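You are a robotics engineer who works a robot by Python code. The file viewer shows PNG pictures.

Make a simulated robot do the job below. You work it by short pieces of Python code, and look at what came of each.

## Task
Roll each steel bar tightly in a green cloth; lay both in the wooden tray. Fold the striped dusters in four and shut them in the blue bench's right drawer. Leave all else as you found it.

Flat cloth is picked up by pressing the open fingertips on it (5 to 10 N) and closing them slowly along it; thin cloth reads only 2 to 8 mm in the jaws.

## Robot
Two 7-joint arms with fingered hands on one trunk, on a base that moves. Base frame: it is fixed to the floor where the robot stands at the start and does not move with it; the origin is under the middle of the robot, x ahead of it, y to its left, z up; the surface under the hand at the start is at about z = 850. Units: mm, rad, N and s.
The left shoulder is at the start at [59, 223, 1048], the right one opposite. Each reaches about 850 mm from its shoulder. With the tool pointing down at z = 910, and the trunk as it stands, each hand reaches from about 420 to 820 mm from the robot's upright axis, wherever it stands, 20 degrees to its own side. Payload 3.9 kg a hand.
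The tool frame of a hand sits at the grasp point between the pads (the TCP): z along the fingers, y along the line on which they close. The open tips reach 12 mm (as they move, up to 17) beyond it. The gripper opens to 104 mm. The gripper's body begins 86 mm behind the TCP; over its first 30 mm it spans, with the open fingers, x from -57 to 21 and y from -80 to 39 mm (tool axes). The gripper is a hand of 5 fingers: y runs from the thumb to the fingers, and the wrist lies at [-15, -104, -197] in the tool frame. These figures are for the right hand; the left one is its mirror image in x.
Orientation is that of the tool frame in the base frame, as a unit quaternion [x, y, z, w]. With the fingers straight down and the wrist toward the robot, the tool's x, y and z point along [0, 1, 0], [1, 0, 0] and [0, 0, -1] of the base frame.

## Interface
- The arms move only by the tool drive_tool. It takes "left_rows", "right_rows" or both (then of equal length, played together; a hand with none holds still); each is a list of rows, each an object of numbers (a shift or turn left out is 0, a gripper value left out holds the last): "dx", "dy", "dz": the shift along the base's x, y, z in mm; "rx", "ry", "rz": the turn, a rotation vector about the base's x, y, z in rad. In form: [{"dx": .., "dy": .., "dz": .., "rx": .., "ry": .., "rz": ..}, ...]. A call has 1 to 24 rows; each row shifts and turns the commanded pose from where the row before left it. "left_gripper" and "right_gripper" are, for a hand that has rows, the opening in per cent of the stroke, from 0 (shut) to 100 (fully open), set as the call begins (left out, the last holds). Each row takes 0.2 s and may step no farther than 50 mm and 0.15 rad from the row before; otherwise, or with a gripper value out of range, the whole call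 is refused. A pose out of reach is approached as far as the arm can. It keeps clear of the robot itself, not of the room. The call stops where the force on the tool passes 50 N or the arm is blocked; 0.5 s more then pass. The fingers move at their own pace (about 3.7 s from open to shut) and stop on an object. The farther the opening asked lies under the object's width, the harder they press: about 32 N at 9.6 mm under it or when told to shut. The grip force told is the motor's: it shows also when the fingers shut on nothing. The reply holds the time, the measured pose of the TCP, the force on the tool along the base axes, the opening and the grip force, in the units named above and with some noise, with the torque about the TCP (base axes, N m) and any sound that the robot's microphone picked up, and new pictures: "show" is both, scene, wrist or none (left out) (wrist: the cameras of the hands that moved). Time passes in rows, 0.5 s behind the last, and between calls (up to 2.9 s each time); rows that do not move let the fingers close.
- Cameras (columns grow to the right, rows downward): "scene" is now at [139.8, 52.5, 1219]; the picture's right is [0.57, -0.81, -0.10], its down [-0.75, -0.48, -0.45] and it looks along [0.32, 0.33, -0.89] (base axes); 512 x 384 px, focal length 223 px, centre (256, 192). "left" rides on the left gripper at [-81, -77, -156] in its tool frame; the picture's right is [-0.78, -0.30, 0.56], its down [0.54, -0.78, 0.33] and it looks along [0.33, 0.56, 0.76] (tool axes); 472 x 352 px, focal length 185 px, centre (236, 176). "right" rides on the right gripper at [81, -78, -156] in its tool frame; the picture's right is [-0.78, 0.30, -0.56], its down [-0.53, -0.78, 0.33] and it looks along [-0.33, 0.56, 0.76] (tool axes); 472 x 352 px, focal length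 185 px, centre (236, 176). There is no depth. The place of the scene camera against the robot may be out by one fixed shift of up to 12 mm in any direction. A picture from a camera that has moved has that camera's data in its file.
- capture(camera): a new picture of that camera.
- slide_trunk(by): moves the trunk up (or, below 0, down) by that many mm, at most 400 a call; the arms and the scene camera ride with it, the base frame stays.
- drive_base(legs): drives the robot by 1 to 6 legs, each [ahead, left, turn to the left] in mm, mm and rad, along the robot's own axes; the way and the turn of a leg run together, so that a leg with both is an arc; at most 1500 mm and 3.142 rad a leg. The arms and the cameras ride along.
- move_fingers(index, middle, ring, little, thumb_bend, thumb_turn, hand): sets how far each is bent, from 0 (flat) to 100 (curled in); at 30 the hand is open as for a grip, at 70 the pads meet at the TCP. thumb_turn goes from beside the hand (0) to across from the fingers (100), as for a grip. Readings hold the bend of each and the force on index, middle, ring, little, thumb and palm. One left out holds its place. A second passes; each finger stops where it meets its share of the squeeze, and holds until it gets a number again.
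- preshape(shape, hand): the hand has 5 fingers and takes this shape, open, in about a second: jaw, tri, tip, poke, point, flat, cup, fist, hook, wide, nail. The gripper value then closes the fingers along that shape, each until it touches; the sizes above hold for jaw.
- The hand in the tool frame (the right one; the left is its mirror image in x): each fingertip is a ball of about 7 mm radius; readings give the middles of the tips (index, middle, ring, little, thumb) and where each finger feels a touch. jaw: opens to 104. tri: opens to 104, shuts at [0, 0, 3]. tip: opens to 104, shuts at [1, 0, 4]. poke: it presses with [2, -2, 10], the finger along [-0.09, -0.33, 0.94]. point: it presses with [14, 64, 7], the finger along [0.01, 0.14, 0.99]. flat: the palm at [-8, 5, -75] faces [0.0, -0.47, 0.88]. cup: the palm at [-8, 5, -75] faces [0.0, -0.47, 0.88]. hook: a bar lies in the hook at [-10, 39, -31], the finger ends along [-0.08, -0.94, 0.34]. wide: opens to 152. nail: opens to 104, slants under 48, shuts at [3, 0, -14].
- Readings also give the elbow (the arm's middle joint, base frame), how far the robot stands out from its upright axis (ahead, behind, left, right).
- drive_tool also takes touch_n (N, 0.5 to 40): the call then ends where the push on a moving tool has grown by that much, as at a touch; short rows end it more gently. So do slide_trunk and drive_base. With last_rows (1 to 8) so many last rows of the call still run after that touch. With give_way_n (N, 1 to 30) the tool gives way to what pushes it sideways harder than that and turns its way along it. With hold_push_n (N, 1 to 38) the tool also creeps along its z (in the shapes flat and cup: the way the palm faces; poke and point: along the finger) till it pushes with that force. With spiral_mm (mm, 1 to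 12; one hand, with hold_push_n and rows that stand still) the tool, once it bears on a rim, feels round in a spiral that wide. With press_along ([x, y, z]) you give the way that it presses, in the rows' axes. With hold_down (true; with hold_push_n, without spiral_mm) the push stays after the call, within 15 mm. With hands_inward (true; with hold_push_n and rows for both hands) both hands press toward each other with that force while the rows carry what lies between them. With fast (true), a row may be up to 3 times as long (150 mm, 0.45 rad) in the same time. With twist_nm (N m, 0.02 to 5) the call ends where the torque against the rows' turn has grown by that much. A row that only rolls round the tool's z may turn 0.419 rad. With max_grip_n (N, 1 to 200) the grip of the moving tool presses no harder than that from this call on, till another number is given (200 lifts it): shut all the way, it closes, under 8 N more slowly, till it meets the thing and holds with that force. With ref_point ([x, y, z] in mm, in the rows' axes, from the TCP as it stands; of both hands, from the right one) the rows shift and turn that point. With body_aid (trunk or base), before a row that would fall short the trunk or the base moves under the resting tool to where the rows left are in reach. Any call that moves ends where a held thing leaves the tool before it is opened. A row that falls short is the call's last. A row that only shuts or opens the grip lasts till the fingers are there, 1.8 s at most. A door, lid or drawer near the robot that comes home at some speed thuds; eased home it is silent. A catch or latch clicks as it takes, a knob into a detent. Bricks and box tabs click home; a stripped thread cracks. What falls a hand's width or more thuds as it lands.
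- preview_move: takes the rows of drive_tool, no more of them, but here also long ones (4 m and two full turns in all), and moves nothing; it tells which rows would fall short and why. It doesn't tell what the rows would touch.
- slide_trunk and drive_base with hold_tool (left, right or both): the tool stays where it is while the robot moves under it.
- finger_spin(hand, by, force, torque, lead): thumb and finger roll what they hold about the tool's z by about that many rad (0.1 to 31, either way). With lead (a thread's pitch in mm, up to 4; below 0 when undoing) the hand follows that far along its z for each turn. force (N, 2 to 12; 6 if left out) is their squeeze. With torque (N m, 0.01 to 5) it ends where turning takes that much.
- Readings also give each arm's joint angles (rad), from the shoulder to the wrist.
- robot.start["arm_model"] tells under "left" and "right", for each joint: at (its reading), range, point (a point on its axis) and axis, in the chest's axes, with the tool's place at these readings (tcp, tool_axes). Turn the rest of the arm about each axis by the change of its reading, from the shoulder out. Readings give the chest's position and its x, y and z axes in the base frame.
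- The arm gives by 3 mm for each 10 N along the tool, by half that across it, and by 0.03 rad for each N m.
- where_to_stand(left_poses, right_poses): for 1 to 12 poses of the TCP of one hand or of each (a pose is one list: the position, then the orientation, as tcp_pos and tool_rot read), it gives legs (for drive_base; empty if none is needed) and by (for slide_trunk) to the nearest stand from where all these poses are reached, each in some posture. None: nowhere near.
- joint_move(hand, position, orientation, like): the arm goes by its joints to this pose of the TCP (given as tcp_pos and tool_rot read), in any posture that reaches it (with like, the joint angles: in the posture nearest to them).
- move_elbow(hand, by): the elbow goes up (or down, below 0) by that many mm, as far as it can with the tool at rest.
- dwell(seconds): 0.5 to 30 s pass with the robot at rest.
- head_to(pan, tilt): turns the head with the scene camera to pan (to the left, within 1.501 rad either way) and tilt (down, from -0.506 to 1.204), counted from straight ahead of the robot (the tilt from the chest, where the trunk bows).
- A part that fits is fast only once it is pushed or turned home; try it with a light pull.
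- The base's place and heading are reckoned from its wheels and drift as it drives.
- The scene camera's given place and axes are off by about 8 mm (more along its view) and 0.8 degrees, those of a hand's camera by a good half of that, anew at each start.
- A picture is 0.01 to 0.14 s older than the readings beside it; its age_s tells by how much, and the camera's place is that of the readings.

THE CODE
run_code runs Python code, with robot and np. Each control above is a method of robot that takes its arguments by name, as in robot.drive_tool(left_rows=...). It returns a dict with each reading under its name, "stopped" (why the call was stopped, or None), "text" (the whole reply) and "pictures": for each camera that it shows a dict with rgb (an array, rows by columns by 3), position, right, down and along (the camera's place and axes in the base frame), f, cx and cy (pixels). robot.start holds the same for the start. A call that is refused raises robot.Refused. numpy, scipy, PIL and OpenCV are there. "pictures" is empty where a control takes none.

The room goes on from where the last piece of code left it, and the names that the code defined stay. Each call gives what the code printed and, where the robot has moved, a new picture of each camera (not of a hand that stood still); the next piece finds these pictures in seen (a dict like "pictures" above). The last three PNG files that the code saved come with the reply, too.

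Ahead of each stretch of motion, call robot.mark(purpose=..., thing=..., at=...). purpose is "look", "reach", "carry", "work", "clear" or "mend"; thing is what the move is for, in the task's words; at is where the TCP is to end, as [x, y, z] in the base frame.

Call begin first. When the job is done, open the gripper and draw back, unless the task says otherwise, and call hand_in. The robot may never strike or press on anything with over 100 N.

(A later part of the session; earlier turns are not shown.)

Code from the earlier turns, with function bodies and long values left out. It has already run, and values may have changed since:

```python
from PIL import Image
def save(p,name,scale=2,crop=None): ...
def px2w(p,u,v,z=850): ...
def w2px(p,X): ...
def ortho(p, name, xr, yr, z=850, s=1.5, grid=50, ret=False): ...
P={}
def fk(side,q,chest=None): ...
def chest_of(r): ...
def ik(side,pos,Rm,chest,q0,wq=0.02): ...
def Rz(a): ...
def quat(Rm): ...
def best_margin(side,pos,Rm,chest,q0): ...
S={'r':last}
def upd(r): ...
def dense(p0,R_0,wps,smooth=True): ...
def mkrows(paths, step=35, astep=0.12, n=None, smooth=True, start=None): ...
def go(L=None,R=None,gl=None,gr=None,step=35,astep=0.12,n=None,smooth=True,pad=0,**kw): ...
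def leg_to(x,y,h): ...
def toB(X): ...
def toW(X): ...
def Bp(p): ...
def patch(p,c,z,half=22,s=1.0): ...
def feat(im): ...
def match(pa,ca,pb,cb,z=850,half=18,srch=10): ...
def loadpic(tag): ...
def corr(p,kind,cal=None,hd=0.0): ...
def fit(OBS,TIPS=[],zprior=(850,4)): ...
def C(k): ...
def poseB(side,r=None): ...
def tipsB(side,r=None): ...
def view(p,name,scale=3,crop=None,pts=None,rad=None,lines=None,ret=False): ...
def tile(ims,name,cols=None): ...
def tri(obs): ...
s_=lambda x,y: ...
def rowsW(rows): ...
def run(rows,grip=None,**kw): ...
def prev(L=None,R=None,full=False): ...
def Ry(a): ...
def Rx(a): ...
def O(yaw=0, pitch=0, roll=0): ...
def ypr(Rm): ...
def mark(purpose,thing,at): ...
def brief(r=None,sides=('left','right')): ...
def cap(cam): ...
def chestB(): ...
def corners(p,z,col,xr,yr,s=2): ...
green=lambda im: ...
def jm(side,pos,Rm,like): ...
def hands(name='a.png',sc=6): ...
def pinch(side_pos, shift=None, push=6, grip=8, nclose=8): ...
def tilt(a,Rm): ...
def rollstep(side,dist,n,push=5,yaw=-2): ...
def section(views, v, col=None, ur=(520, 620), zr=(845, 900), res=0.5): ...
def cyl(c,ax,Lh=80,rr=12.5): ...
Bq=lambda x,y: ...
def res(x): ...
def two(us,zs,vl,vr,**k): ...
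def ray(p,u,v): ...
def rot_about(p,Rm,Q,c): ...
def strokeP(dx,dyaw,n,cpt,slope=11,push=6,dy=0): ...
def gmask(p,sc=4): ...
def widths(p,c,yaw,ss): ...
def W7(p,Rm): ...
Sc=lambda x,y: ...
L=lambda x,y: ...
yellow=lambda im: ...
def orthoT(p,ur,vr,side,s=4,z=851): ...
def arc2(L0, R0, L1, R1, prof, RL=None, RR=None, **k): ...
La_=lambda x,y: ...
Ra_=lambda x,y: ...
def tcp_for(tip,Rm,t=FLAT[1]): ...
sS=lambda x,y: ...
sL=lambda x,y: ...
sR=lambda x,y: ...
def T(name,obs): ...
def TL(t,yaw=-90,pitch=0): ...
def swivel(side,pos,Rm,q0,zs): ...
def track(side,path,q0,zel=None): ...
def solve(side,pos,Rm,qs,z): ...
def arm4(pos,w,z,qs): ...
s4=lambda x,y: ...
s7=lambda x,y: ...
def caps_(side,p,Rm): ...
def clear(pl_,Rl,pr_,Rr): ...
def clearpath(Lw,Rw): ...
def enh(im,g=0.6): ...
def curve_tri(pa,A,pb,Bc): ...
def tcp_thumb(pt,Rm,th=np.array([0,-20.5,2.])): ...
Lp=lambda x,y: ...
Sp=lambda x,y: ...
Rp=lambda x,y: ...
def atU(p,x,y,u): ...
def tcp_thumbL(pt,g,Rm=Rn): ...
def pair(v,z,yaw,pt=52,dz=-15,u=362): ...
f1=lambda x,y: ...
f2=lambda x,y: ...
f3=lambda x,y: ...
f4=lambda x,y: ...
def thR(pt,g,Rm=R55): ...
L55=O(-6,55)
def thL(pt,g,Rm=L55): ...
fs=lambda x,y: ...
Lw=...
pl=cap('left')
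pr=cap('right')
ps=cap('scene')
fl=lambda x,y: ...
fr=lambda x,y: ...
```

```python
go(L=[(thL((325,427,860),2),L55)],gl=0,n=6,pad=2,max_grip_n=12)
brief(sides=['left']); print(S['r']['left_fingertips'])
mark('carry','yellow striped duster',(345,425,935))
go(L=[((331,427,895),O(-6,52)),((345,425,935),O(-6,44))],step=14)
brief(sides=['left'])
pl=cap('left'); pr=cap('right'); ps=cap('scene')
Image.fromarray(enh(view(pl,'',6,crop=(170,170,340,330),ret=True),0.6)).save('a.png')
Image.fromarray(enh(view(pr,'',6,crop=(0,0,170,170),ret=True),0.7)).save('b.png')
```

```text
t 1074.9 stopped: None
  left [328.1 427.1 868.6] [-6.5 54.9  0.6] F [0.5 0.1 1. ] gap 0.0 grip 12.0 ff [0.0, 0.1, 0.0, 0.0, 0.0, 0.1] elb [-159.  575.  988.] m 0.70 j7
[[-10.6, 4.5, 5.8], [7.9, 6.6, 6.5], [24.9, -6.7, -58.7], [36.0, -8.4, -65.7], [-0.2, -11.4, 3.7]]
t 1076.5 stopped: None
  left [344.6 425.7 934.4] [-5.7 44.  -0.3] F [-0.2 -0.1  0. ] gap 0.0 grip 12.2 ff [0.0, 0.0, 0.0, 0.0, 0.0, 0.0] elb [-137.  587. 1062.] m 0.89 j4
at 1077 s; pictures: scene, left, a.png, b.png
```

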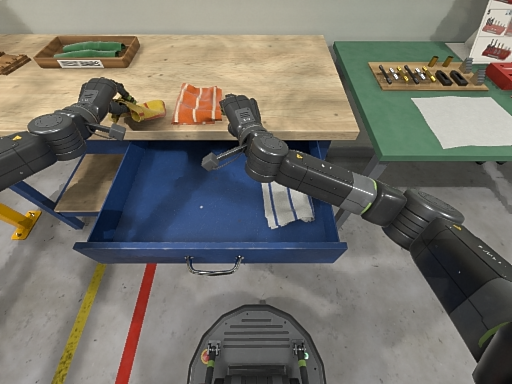

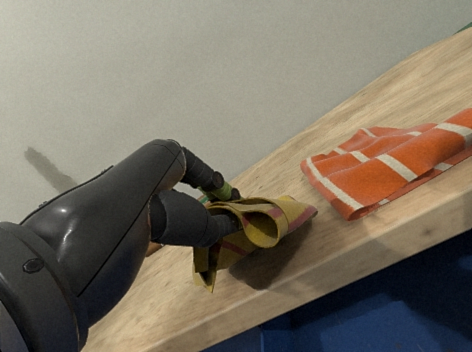

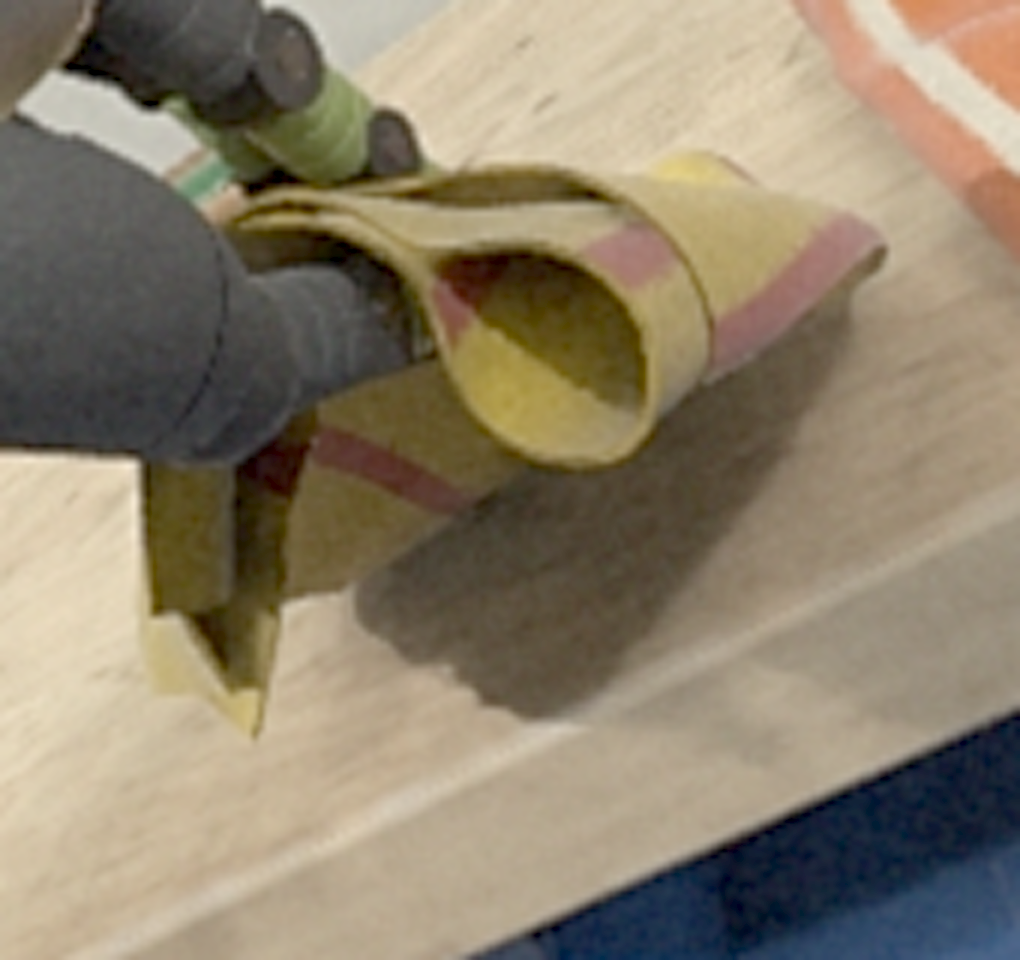

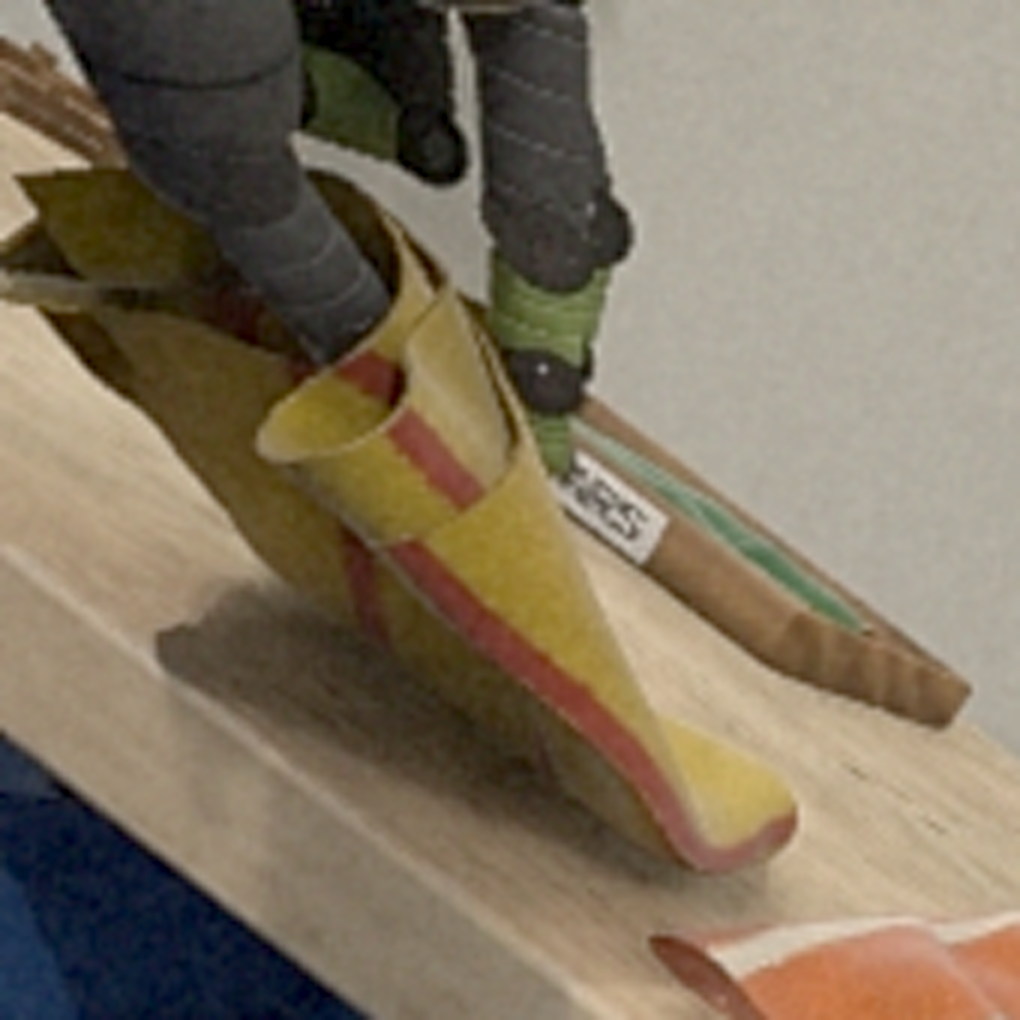

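```python
Lw=[((358,422,985),O(-6,28)),((345,418,1025),O(-6,14)),((295,412,1015),O(-6,8)),((288,412,950),O(-6,10)),((295,414,875),O(-5,20))]
Lw2=[((285,415,856),O(-5,26)),((248,413,842),O(-4,32)),((212,406,812),O(-3,34)),((182,395,772),O(-3,29))]
Lw3=[((163,378,748),O(-3,21)),((145,360,730),O(-3,14)),((130,346,718),O(-3,9))]
prev(L=Lw+Lw2+Lw3)
rp=poseB('right',S['r']); clearpath(Lw+Lw2+Lw3,[rp]*12)
```

```text
PREV: every row is in reach
clear [(np.float64(162.1), 0, 0), (np.float64(190.7), 0, 4), (np.float64(216.7), 0, 4), (np.float64(173.6), 0, 0), (np.float64(141.6), 0, 0), (np.float64(138.2), 0, 0), (np.float64(135.2), 0, 0), (np.float64(136.4), 0, 0), (np.float64(145.9), 0, 0), (np.float64(147.8), 0, 0), (np.float64(138.3), 0, 0), (np.float64(132.4), 0, 0)]
at 1077 s; pictures: scene
```

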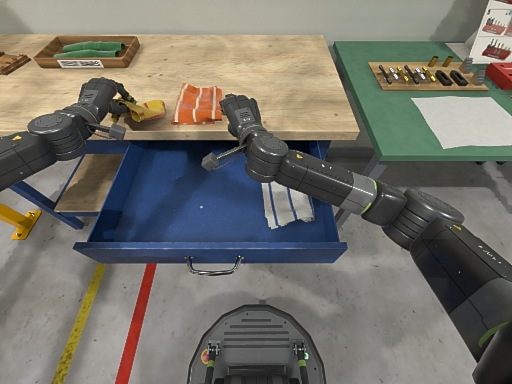

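```python
mark('carry','yellow striped duster',(130,346,718))
go(L=Lw,step=24)
pl=cap('left'); ps=cap('scene'); brief(sides=['left'])
a=enh(view(ps,'',8,crop=(95,110,195,210),ret=True),0.7); b=enh(view(pl,'',5,crop=(170,170,330,330),ret=True),0.6)
tile([a,b],'a.png',2)
```

```text
t 1080.1 stopped: None
  left [294.9 413.  875.2] [-5.5 19.8  0.1] F [-0.1 -0.3 -0.2] gap 0.0 grip 12.0 ff [0.1, 0.0, 0.1, 0.0, 0.0, 0.0] elb [-119.  582. 1126.] m 0.54 j3
at 1081 s; pictures: scene, left, a.png
```

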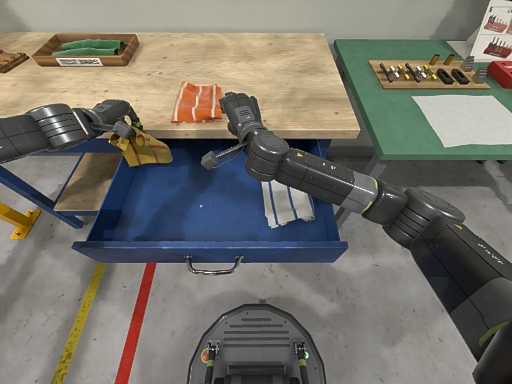

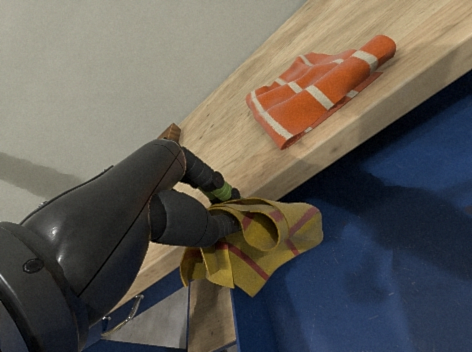

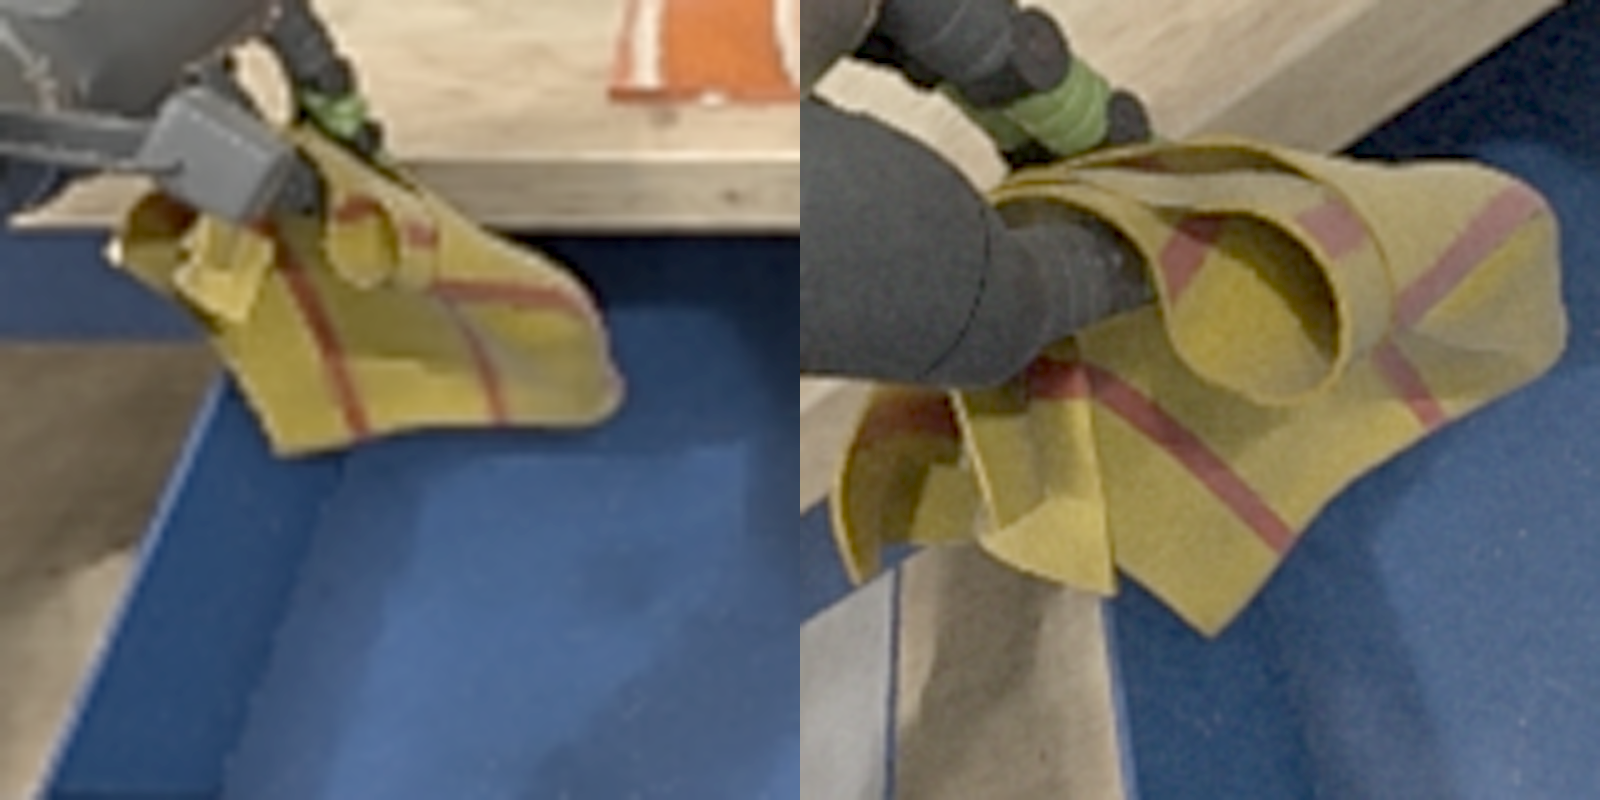

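```python
T('bl',[(ps,(129.75,166.9)),(pl,(252.4,297))]); T('s1',[(ps,(95+360/8,110+437/8)),(pl,(170+488/5,170+550/5))]); T('s2',[(ps,(95+498/8,110+424/8)),(pl,(170+638/5,170+425/5))])
T('wing',[(ps,(95+240/8,110+320/8)),(pl,(170+315/5,170+595/5))])
```

```text
bl [269.8 486.7 749.6] [[0.1, 0.0], [-0.1, 0.1]]
s1 [280.4 457.5 748.4] [[-0.0, 0.0], [0.0, -0.0]]
s2 [292.5 405.7 743. ] [[0.1, -0.1], [-0.1, 0.4]]
wing [227.9 430.1 869.8] [[0.2, 0.0], [-0.5, 0.2]]
at 1081 s; pictures: none, as the robot has not moved
```

```python
Lw2=[((288,400,852),O(-5,24)),((280,397,831),O(-5,28)),((245,394,818),O(-4,32)),((210,388,792),O(-3,33)),((182,378,764),O(-3,28))]
Lw3=[((163,362,743),O(-3,21)),((146,346,728),O(-3,14)),((132,333,718),O(-3,9))]
prev(L=Lw2+Lw3); clearpath(Lw2+Lw3,[rp]*8)
go(L=Lw2,step=16); brief(sides=['left'])
pl=cap('left'); ps=cap('scene')
a=enh(view(ps,'',8,crop=(100,130,200,230),ret=True),0.7); b=enh(view(pl,'',5,crop=(170,150,330,310),ret=True),0.6)
tile([a,b],'a.png',2)
```

```text
PREV: every row is in reach
clear [(np.float64(124.9), 0, 0), (np.float64(124.3), 0, 0), (np.float64(124.6), 0, 0), (np.float64(127.1), 0, 0), (np.float64(139.6), 0, 0), (np.float64(140.1), 0, 0), (np.float64(130.6), 0, 0), (np.float64(124.4), 0, 0)]
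t 1083.2 stopped: None
  left [181.4 377.8 764. ] [-2.6 28.4  0. ] F [ 0.1 -0.1  0.1] gap 0.0 grip 12.1 ff [0.1, 0.0, 0.0, 0.0, 0.0, 0.1] elb [-173.  599. 1043.] m 0.52 j4
at 1084 s; pictures: scene, left, a.png
```

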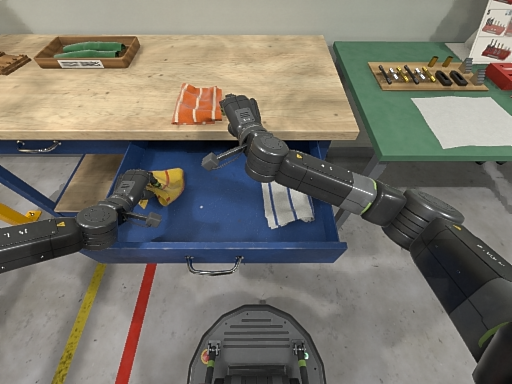

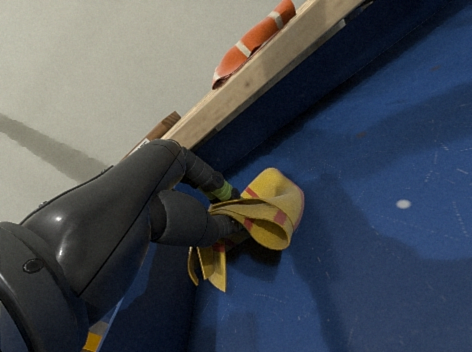

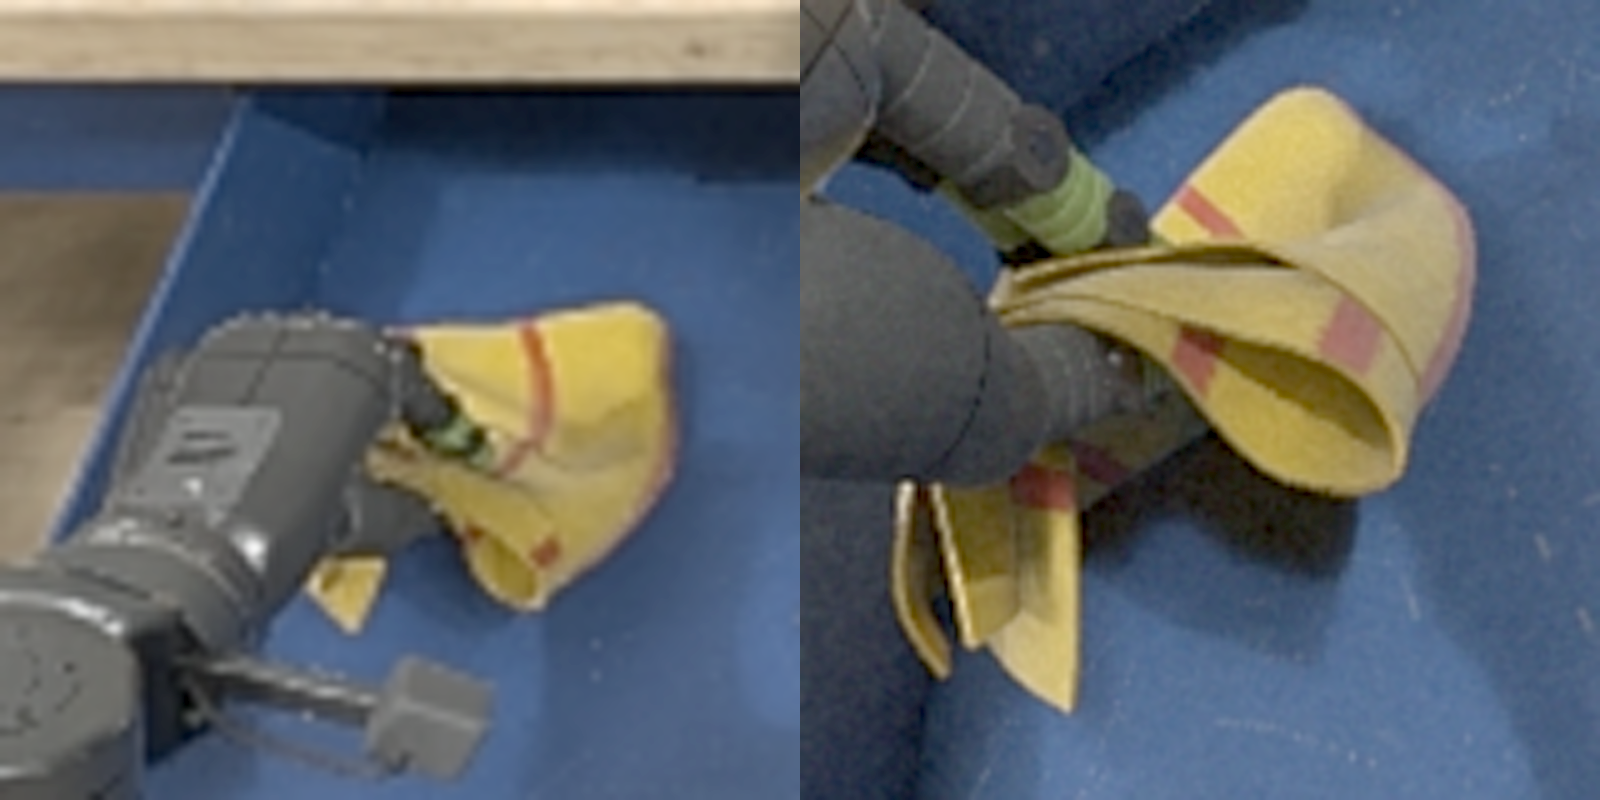

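```python
T('wing3',[(ps,(100+355/8,130+630/8)),(pl,(170+273/5,150+712/5))]); print(px2w(ps,100+530/8,130+322/8,708).round(0),px2w(ps,100+660/8,130+310/8,712).round(0))
```

```text
wing3 [121.6 405.3 741.9] [[-0.2, 0.3], [0.2, -1.3]]
[295. 390. 708.] [298. 334. 712.]
at 1084 s; pictures: none, as the robot has not moved
```

```python
Lw3=[((166,366,748),O(-3,16)),((148,350,731),O(-3,9)),((134,336,718),O(-3,6))]
go(L=Lw3,step=11,touch_n=6); brief(sides=['left'])
pl=cap('left'); ps=cap('scene')
a=enh(view(ps,'',8,crop=(110,145,210,245),ret=True),0.7); b=enh(view(pl,'',4,crop=(160,120,360,320),ret=True),0.6)
tile([a,b],'a.png',2)
```

```text
t 1087.6 stopped: None
  left [134.2 336.2 718.9] [-3.3  5.9  0.1] F [0.2 0.1 0.9] gap 0.0 grip 11.8 ff [0.0, 0.0, 0.0, 0.0, 0.1, 0.1] elb [-133.  582. 1049.] m 0.48 j4
at 1088 s; pictures: scene, left, a.png
```

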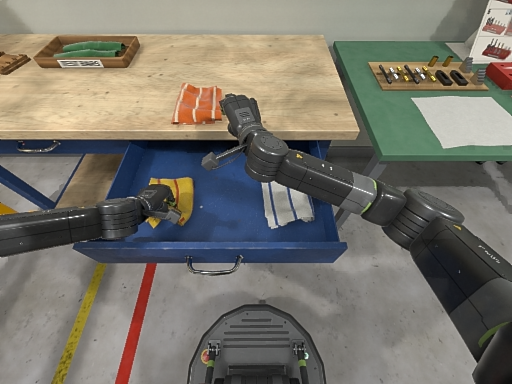

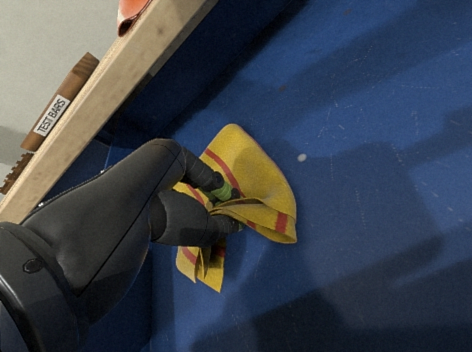

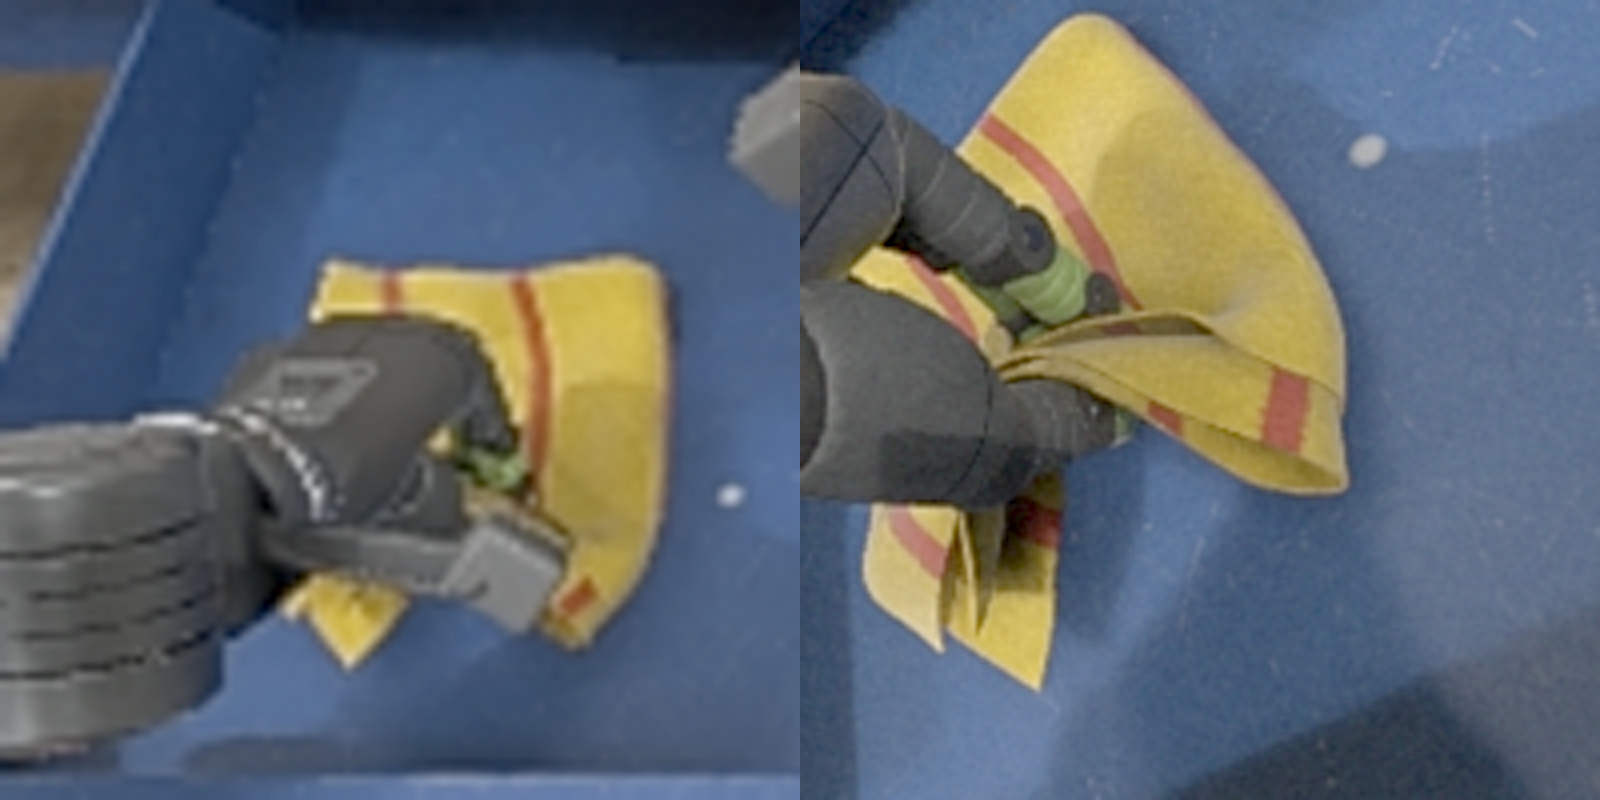

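```python
mark('clear','yellow striped duster',(200,345,880))
go(L=[((128,336,722),O(-3,5))],gl=46,n=6,pad=1)
go(L=[((120,336,750),O(-3,4)),((135,338,810),O(-3,8)),((175,345,870),O(-4,15))],step=22)
brief(sides=['left'])
pl=cap('left'); ps=cap('scene'); P['y5l']=pl
ortho(pl,'o0.png',(50,310),(240,480),z=706,s=4,grid=25)
a=enh(view(ps,'',8,crop=(120,150,220,250),ret=True),0.7); b=enh(view(pl,'',4,crop=(200,152,400,352),ret=True),0.6)
tile([a,b],'a.png',2)
```

```text
t 1091.4 stopped: None
  left [175.3 345.4 870. ] [-3.8 15.3 -0.2] F [ 0.1 -0.2 -0.5] gap 48.3 grip 0.1 ff [0.1, 0.0, 0.0, 0.0, 0.0, 0.0] elb [-161.  603. 1098.] m 0.33 j4
at 1091 s; pictures: scene, left, o0.png, a.png
```

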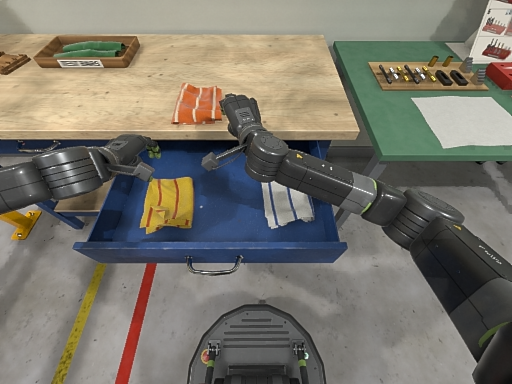

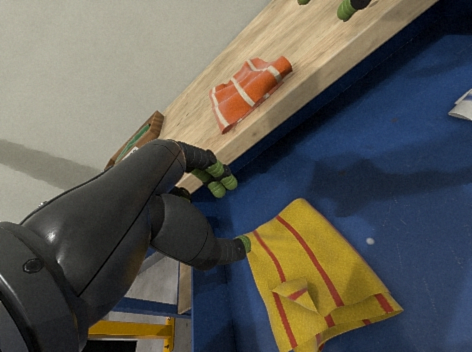

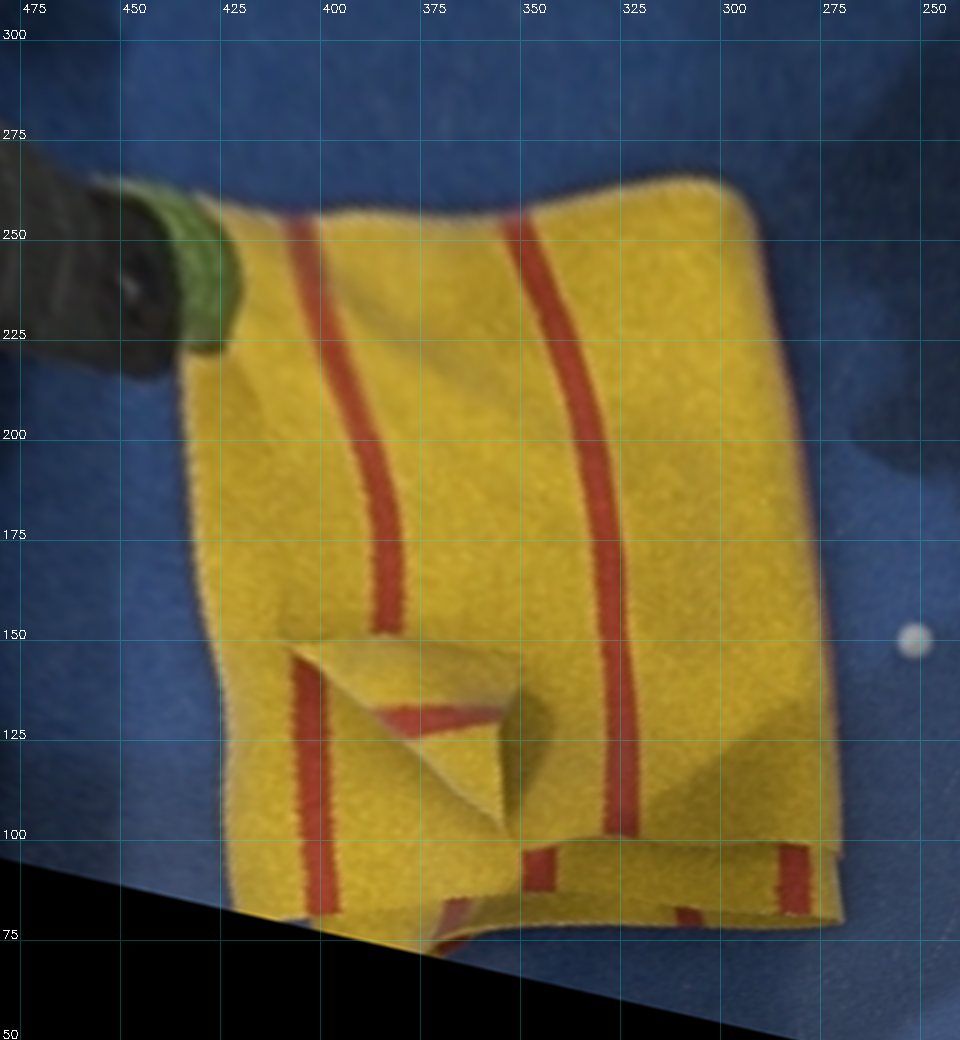

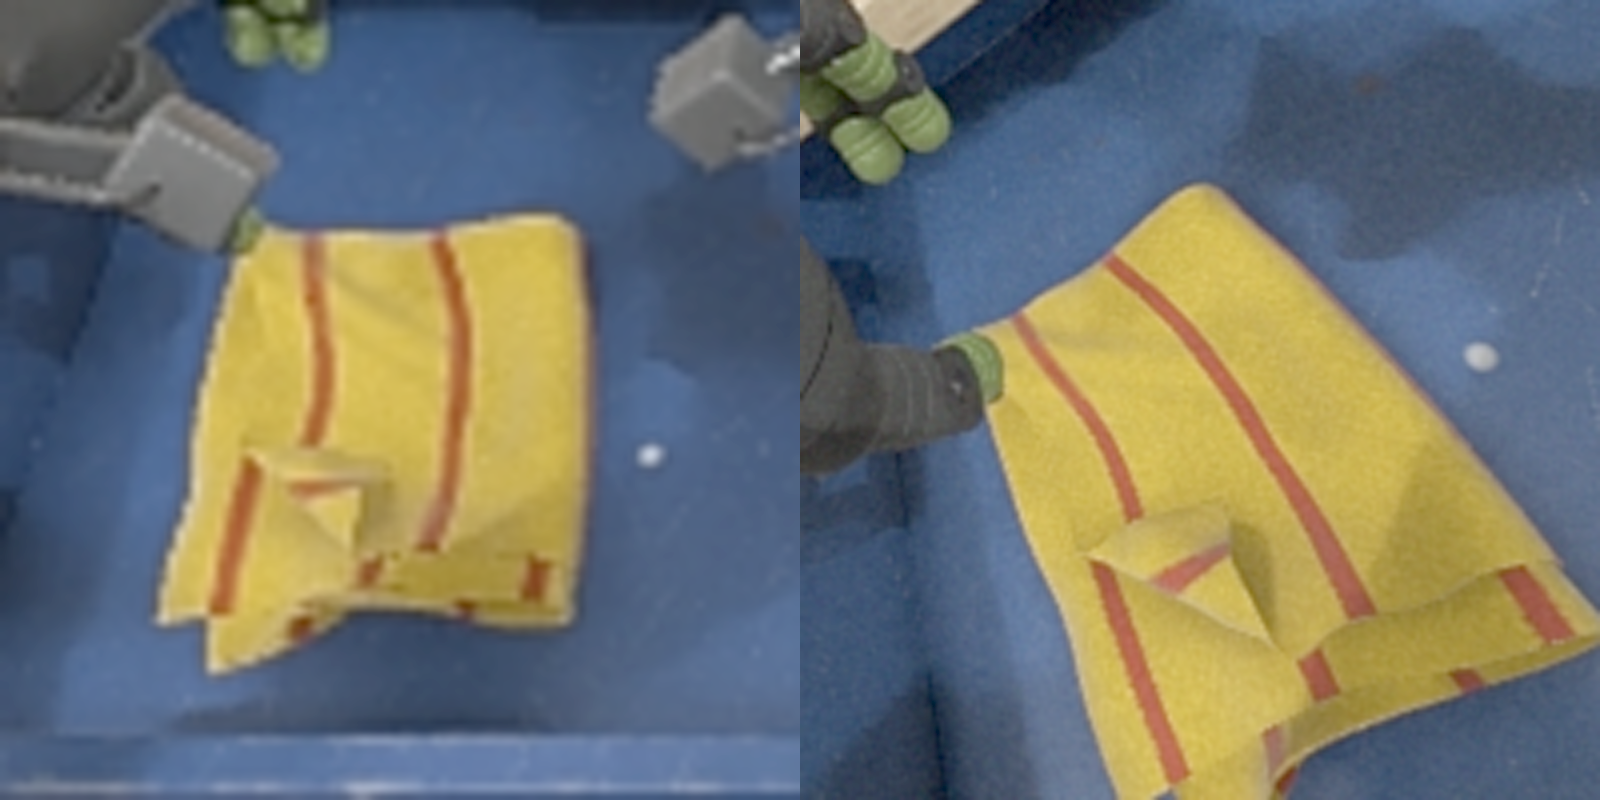

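```python
a=view(ps,'',16,crop=(135,195,185,240),ret=True); b=view(pl,'',9,crop=(255,265,345,345),ret=True)
tile([enh(a,1.0),enh(b,0.9)],'a.png',2)
```

```text
at 1091 s; pictures: a.png
```

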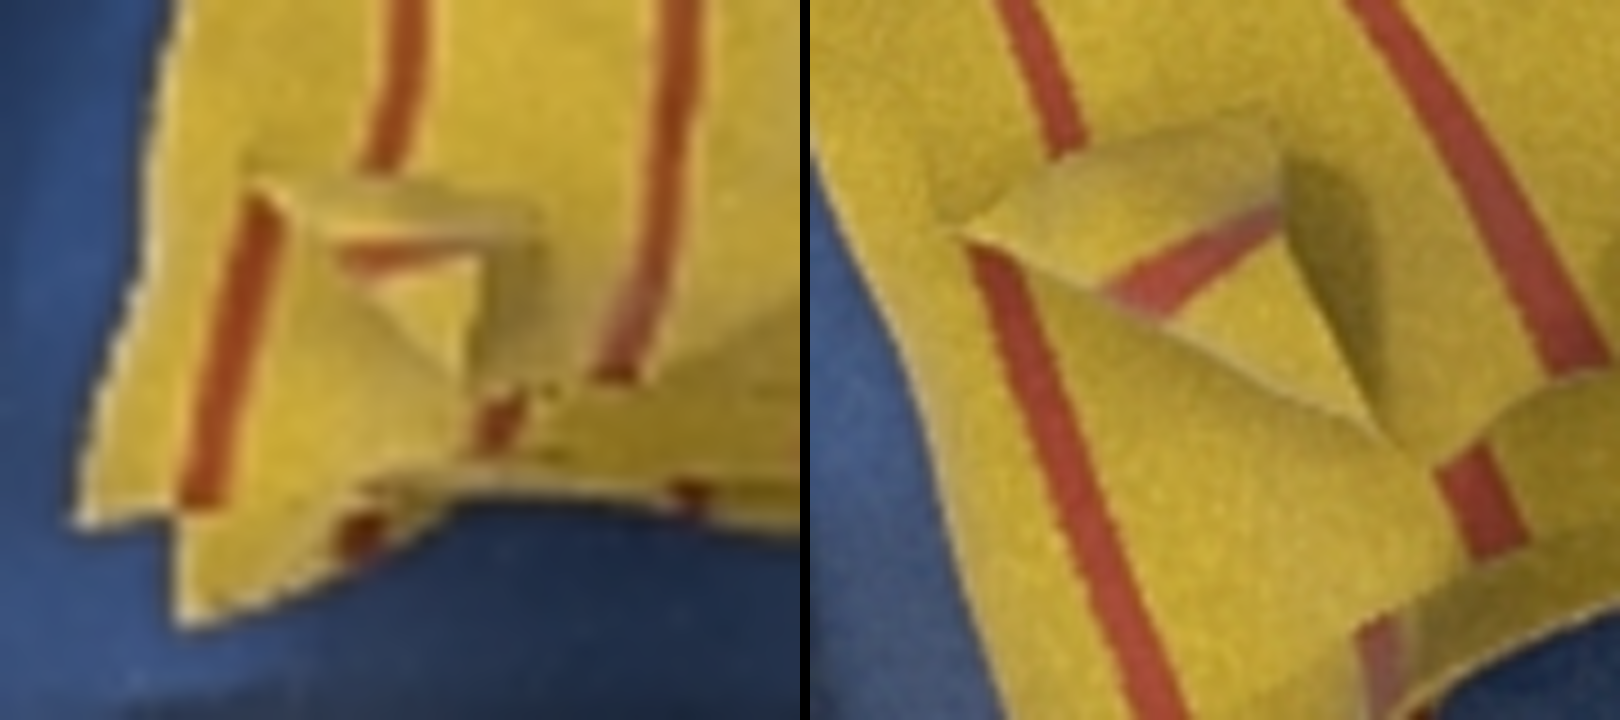

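```python
fs=lambda x,y:(ps,(135+x/16,195+y/16)); fl=lambda x,y:(pl,(255+(x-810)/9,265+y/9))
T('tip',[fs(535,207),fl(1268,112)]); T('stripe edge',[fs(480,245),fl(1281,220)]); T('stripe fold',[fs(350,270),fl(1135,308)])
T('fold L',[fs(250,180),fl(958,232)]); T('fold R',[fs(465,395),fl(1385,440)]); T('top s2 end',[fs(612,380),fl(1580,372)]); T('2nd s',[fs(490,448),fl(1505,550)]); T('top s1',[fs(378,172),fl(1068,152)])
```

```text
tip [142.9 348.6 710.2] [[0.1, -0.1], [-0.2, 0.3]]
stripe edge [124.3 348.5 728.8] [[0.2, -0.1], [-0.3, 0.5]]
stripe fold [125.5 378.  716.6] [[0.0, -0.0], [-0.1, 0.1]]
fold L [144.8 402.  716.8] [[-0.1, 0.0], [0.1, -0.1]]
fold R [100.8 351.7 713.6] [[0.1, -0.0], [-0.1, 0.1]]
top s2 end [ 98.3 321.3 724.2] [[-0.1, 0.1], [0.2, -0.3]]
2nd s [ 85.2 340.4 723.4] [[0.0, -0.0], [-0.1, 0.1]]
top s1 [150.8 381.9 709.4] [[-0.1, 0.0], [0.2, -0.2]]
at 1091 s; pictures: none, as the robot has not moved
```

```python
Rb=O(-35,-12)
Lw=[((176,330,800),O(-20,0)),((166,326,745),Rb),((162,330,723),Rb)]
Lw2=[((128,362,722),Rb),((92,396,720),Rb)]
prev(L=Lw+Lw2); clearpath(Lw+Lw2,[rp]*5)
mark('mend','yellow striped duster: brush the flipped corner back',(92,396,720))
go(L=Lw,gl=0,step=22,max_grip_n=8)
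brief(sides=['left'])
go(L=Lw2,step=9,touch_n=5); brief(sides=['left'])
pl=cap('left'); ps=cap('scene')
a=enh(view(ps,'',8,crop=(120,150,220,250),ret=True),0.7); b=enh(view(pl,'',4,crop=(170,100,370,300),ret=True),0.6)
tile([a,b],'a.png',2)
```

```text
PREV: every row is in reach
clear [(np.float64(71.8), 0, 0), (np.float64(73.8), 0, 0), (np.float64(91.4), 0, 0), (np.float64(107.3), 0, 0), (np.float64(141.7), 0, 0)]
t 1093.6 stopped: None
  left [161.1 329.3 722.8] [-35.3 -12.3  -0.2] F [-0.2 -0.4 -0.5] gap 0.0 grip 2.6 ff [0.0, 0.0, 0.1, 0.0, 0.0, 0.0] elb [ -77.  552. 1088.] m 0.54 j3
t 1097.9 stopped: None
  left [ 91.6 396.  719.7] [-35.3 -11.8   0. ] F [ 0.1 -0.  -0.3] gap 0.0 grip 8.1 ff [0.1, 0.0, 0.1, 0.0, 0.1, 0.0] elb [-156.  600. 1095.] m 0.48 j3
at 1099 s; pictures: scene, left, a.png
```

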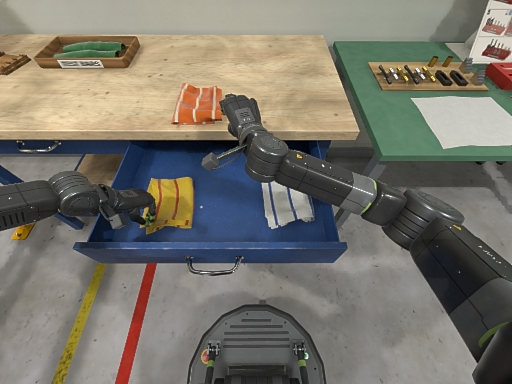

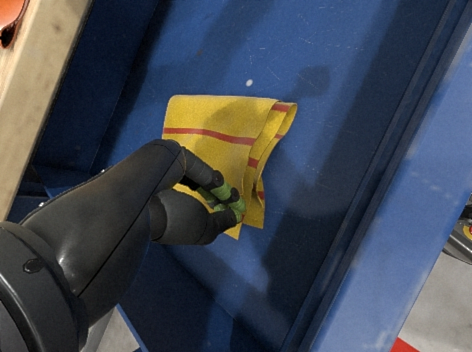

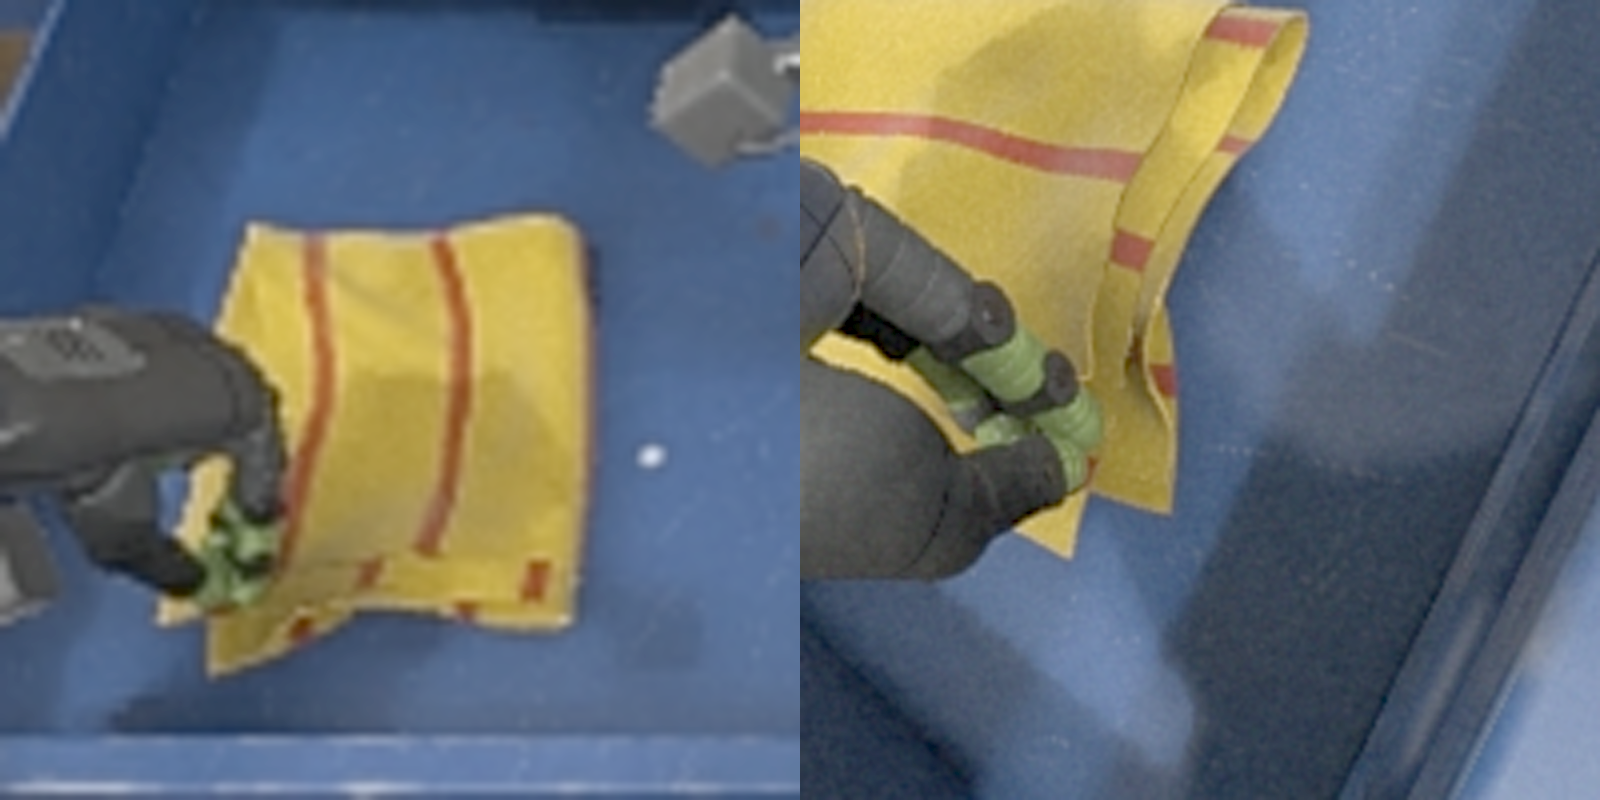

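```python
Lw=[((95,394,760),Rb),((150,370,850),O(-22,-2)),((290,290,935),O(-8,6)),((380,215,930),O(0,5))]
Rw=[((286,140,925),O(20,45)),((288,80,928),O(18,45)),((295,0,930),O(16,45)),((305,-20,930),O(16,45))]
prev(L=Lw,R=Rw); clearpath(Lw,Rw)
mark('mend','orange striped duster: open it to fold it evenly',(380,215,930))
go(L=Lw[:2],R=Rw[:2],step=30)
pl=cap('left'); P['y6l']=pl
go(L=Lw[2:],R=Rw[2:],gl=44,step=35)
brief()
pl=cap('left'); pr=cap('right'); ps=cap('scene')
Image.fromarray(enh(view(pl,'',5,crop=(140,140,360,340),ret=True),0.8)).save('a.png')
Image.fromarray(enh(view(pr,'',6,crop=(0,0,180,160),ret=True),0.8)).save('b.png')
ortho(ps,'o0.png',(30,320),(-130,500),z=706,s=2.5,grid=50)
```

```text
PREV: every row is in reach
clear [(np.float64(175.4), 0, 0), (np.float64(173.6), 0, 0), (np.float64(169.2), 0, 0), (np.float64(126.6), 0, 4)]
t 1105.7 stopped: None
  left [380.5 214.7 929.6] [ 0.2  5.1 -0.2] F [-0.5  0.  -0.2] gap 44.5 grip 0.0 ff [0.1, 0.1, 0.0, 0.0, 0.1, 0.0] elb [  18.  416. 1147.] m 0.79 j3
  right [305.3 -20.5 929.8] [15.8 45.1 -0. ] F [0.2 0.1 0. ] gap 26.2 grip 0.2 ff [0.0, 0.0, 0.1, 0.1, 0.0, 0.0] elb [ -69. -341.  964.] m 0.65 j4
at 1106 s; pictures: scene, right, left, a.png, b.png, o0.png
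```

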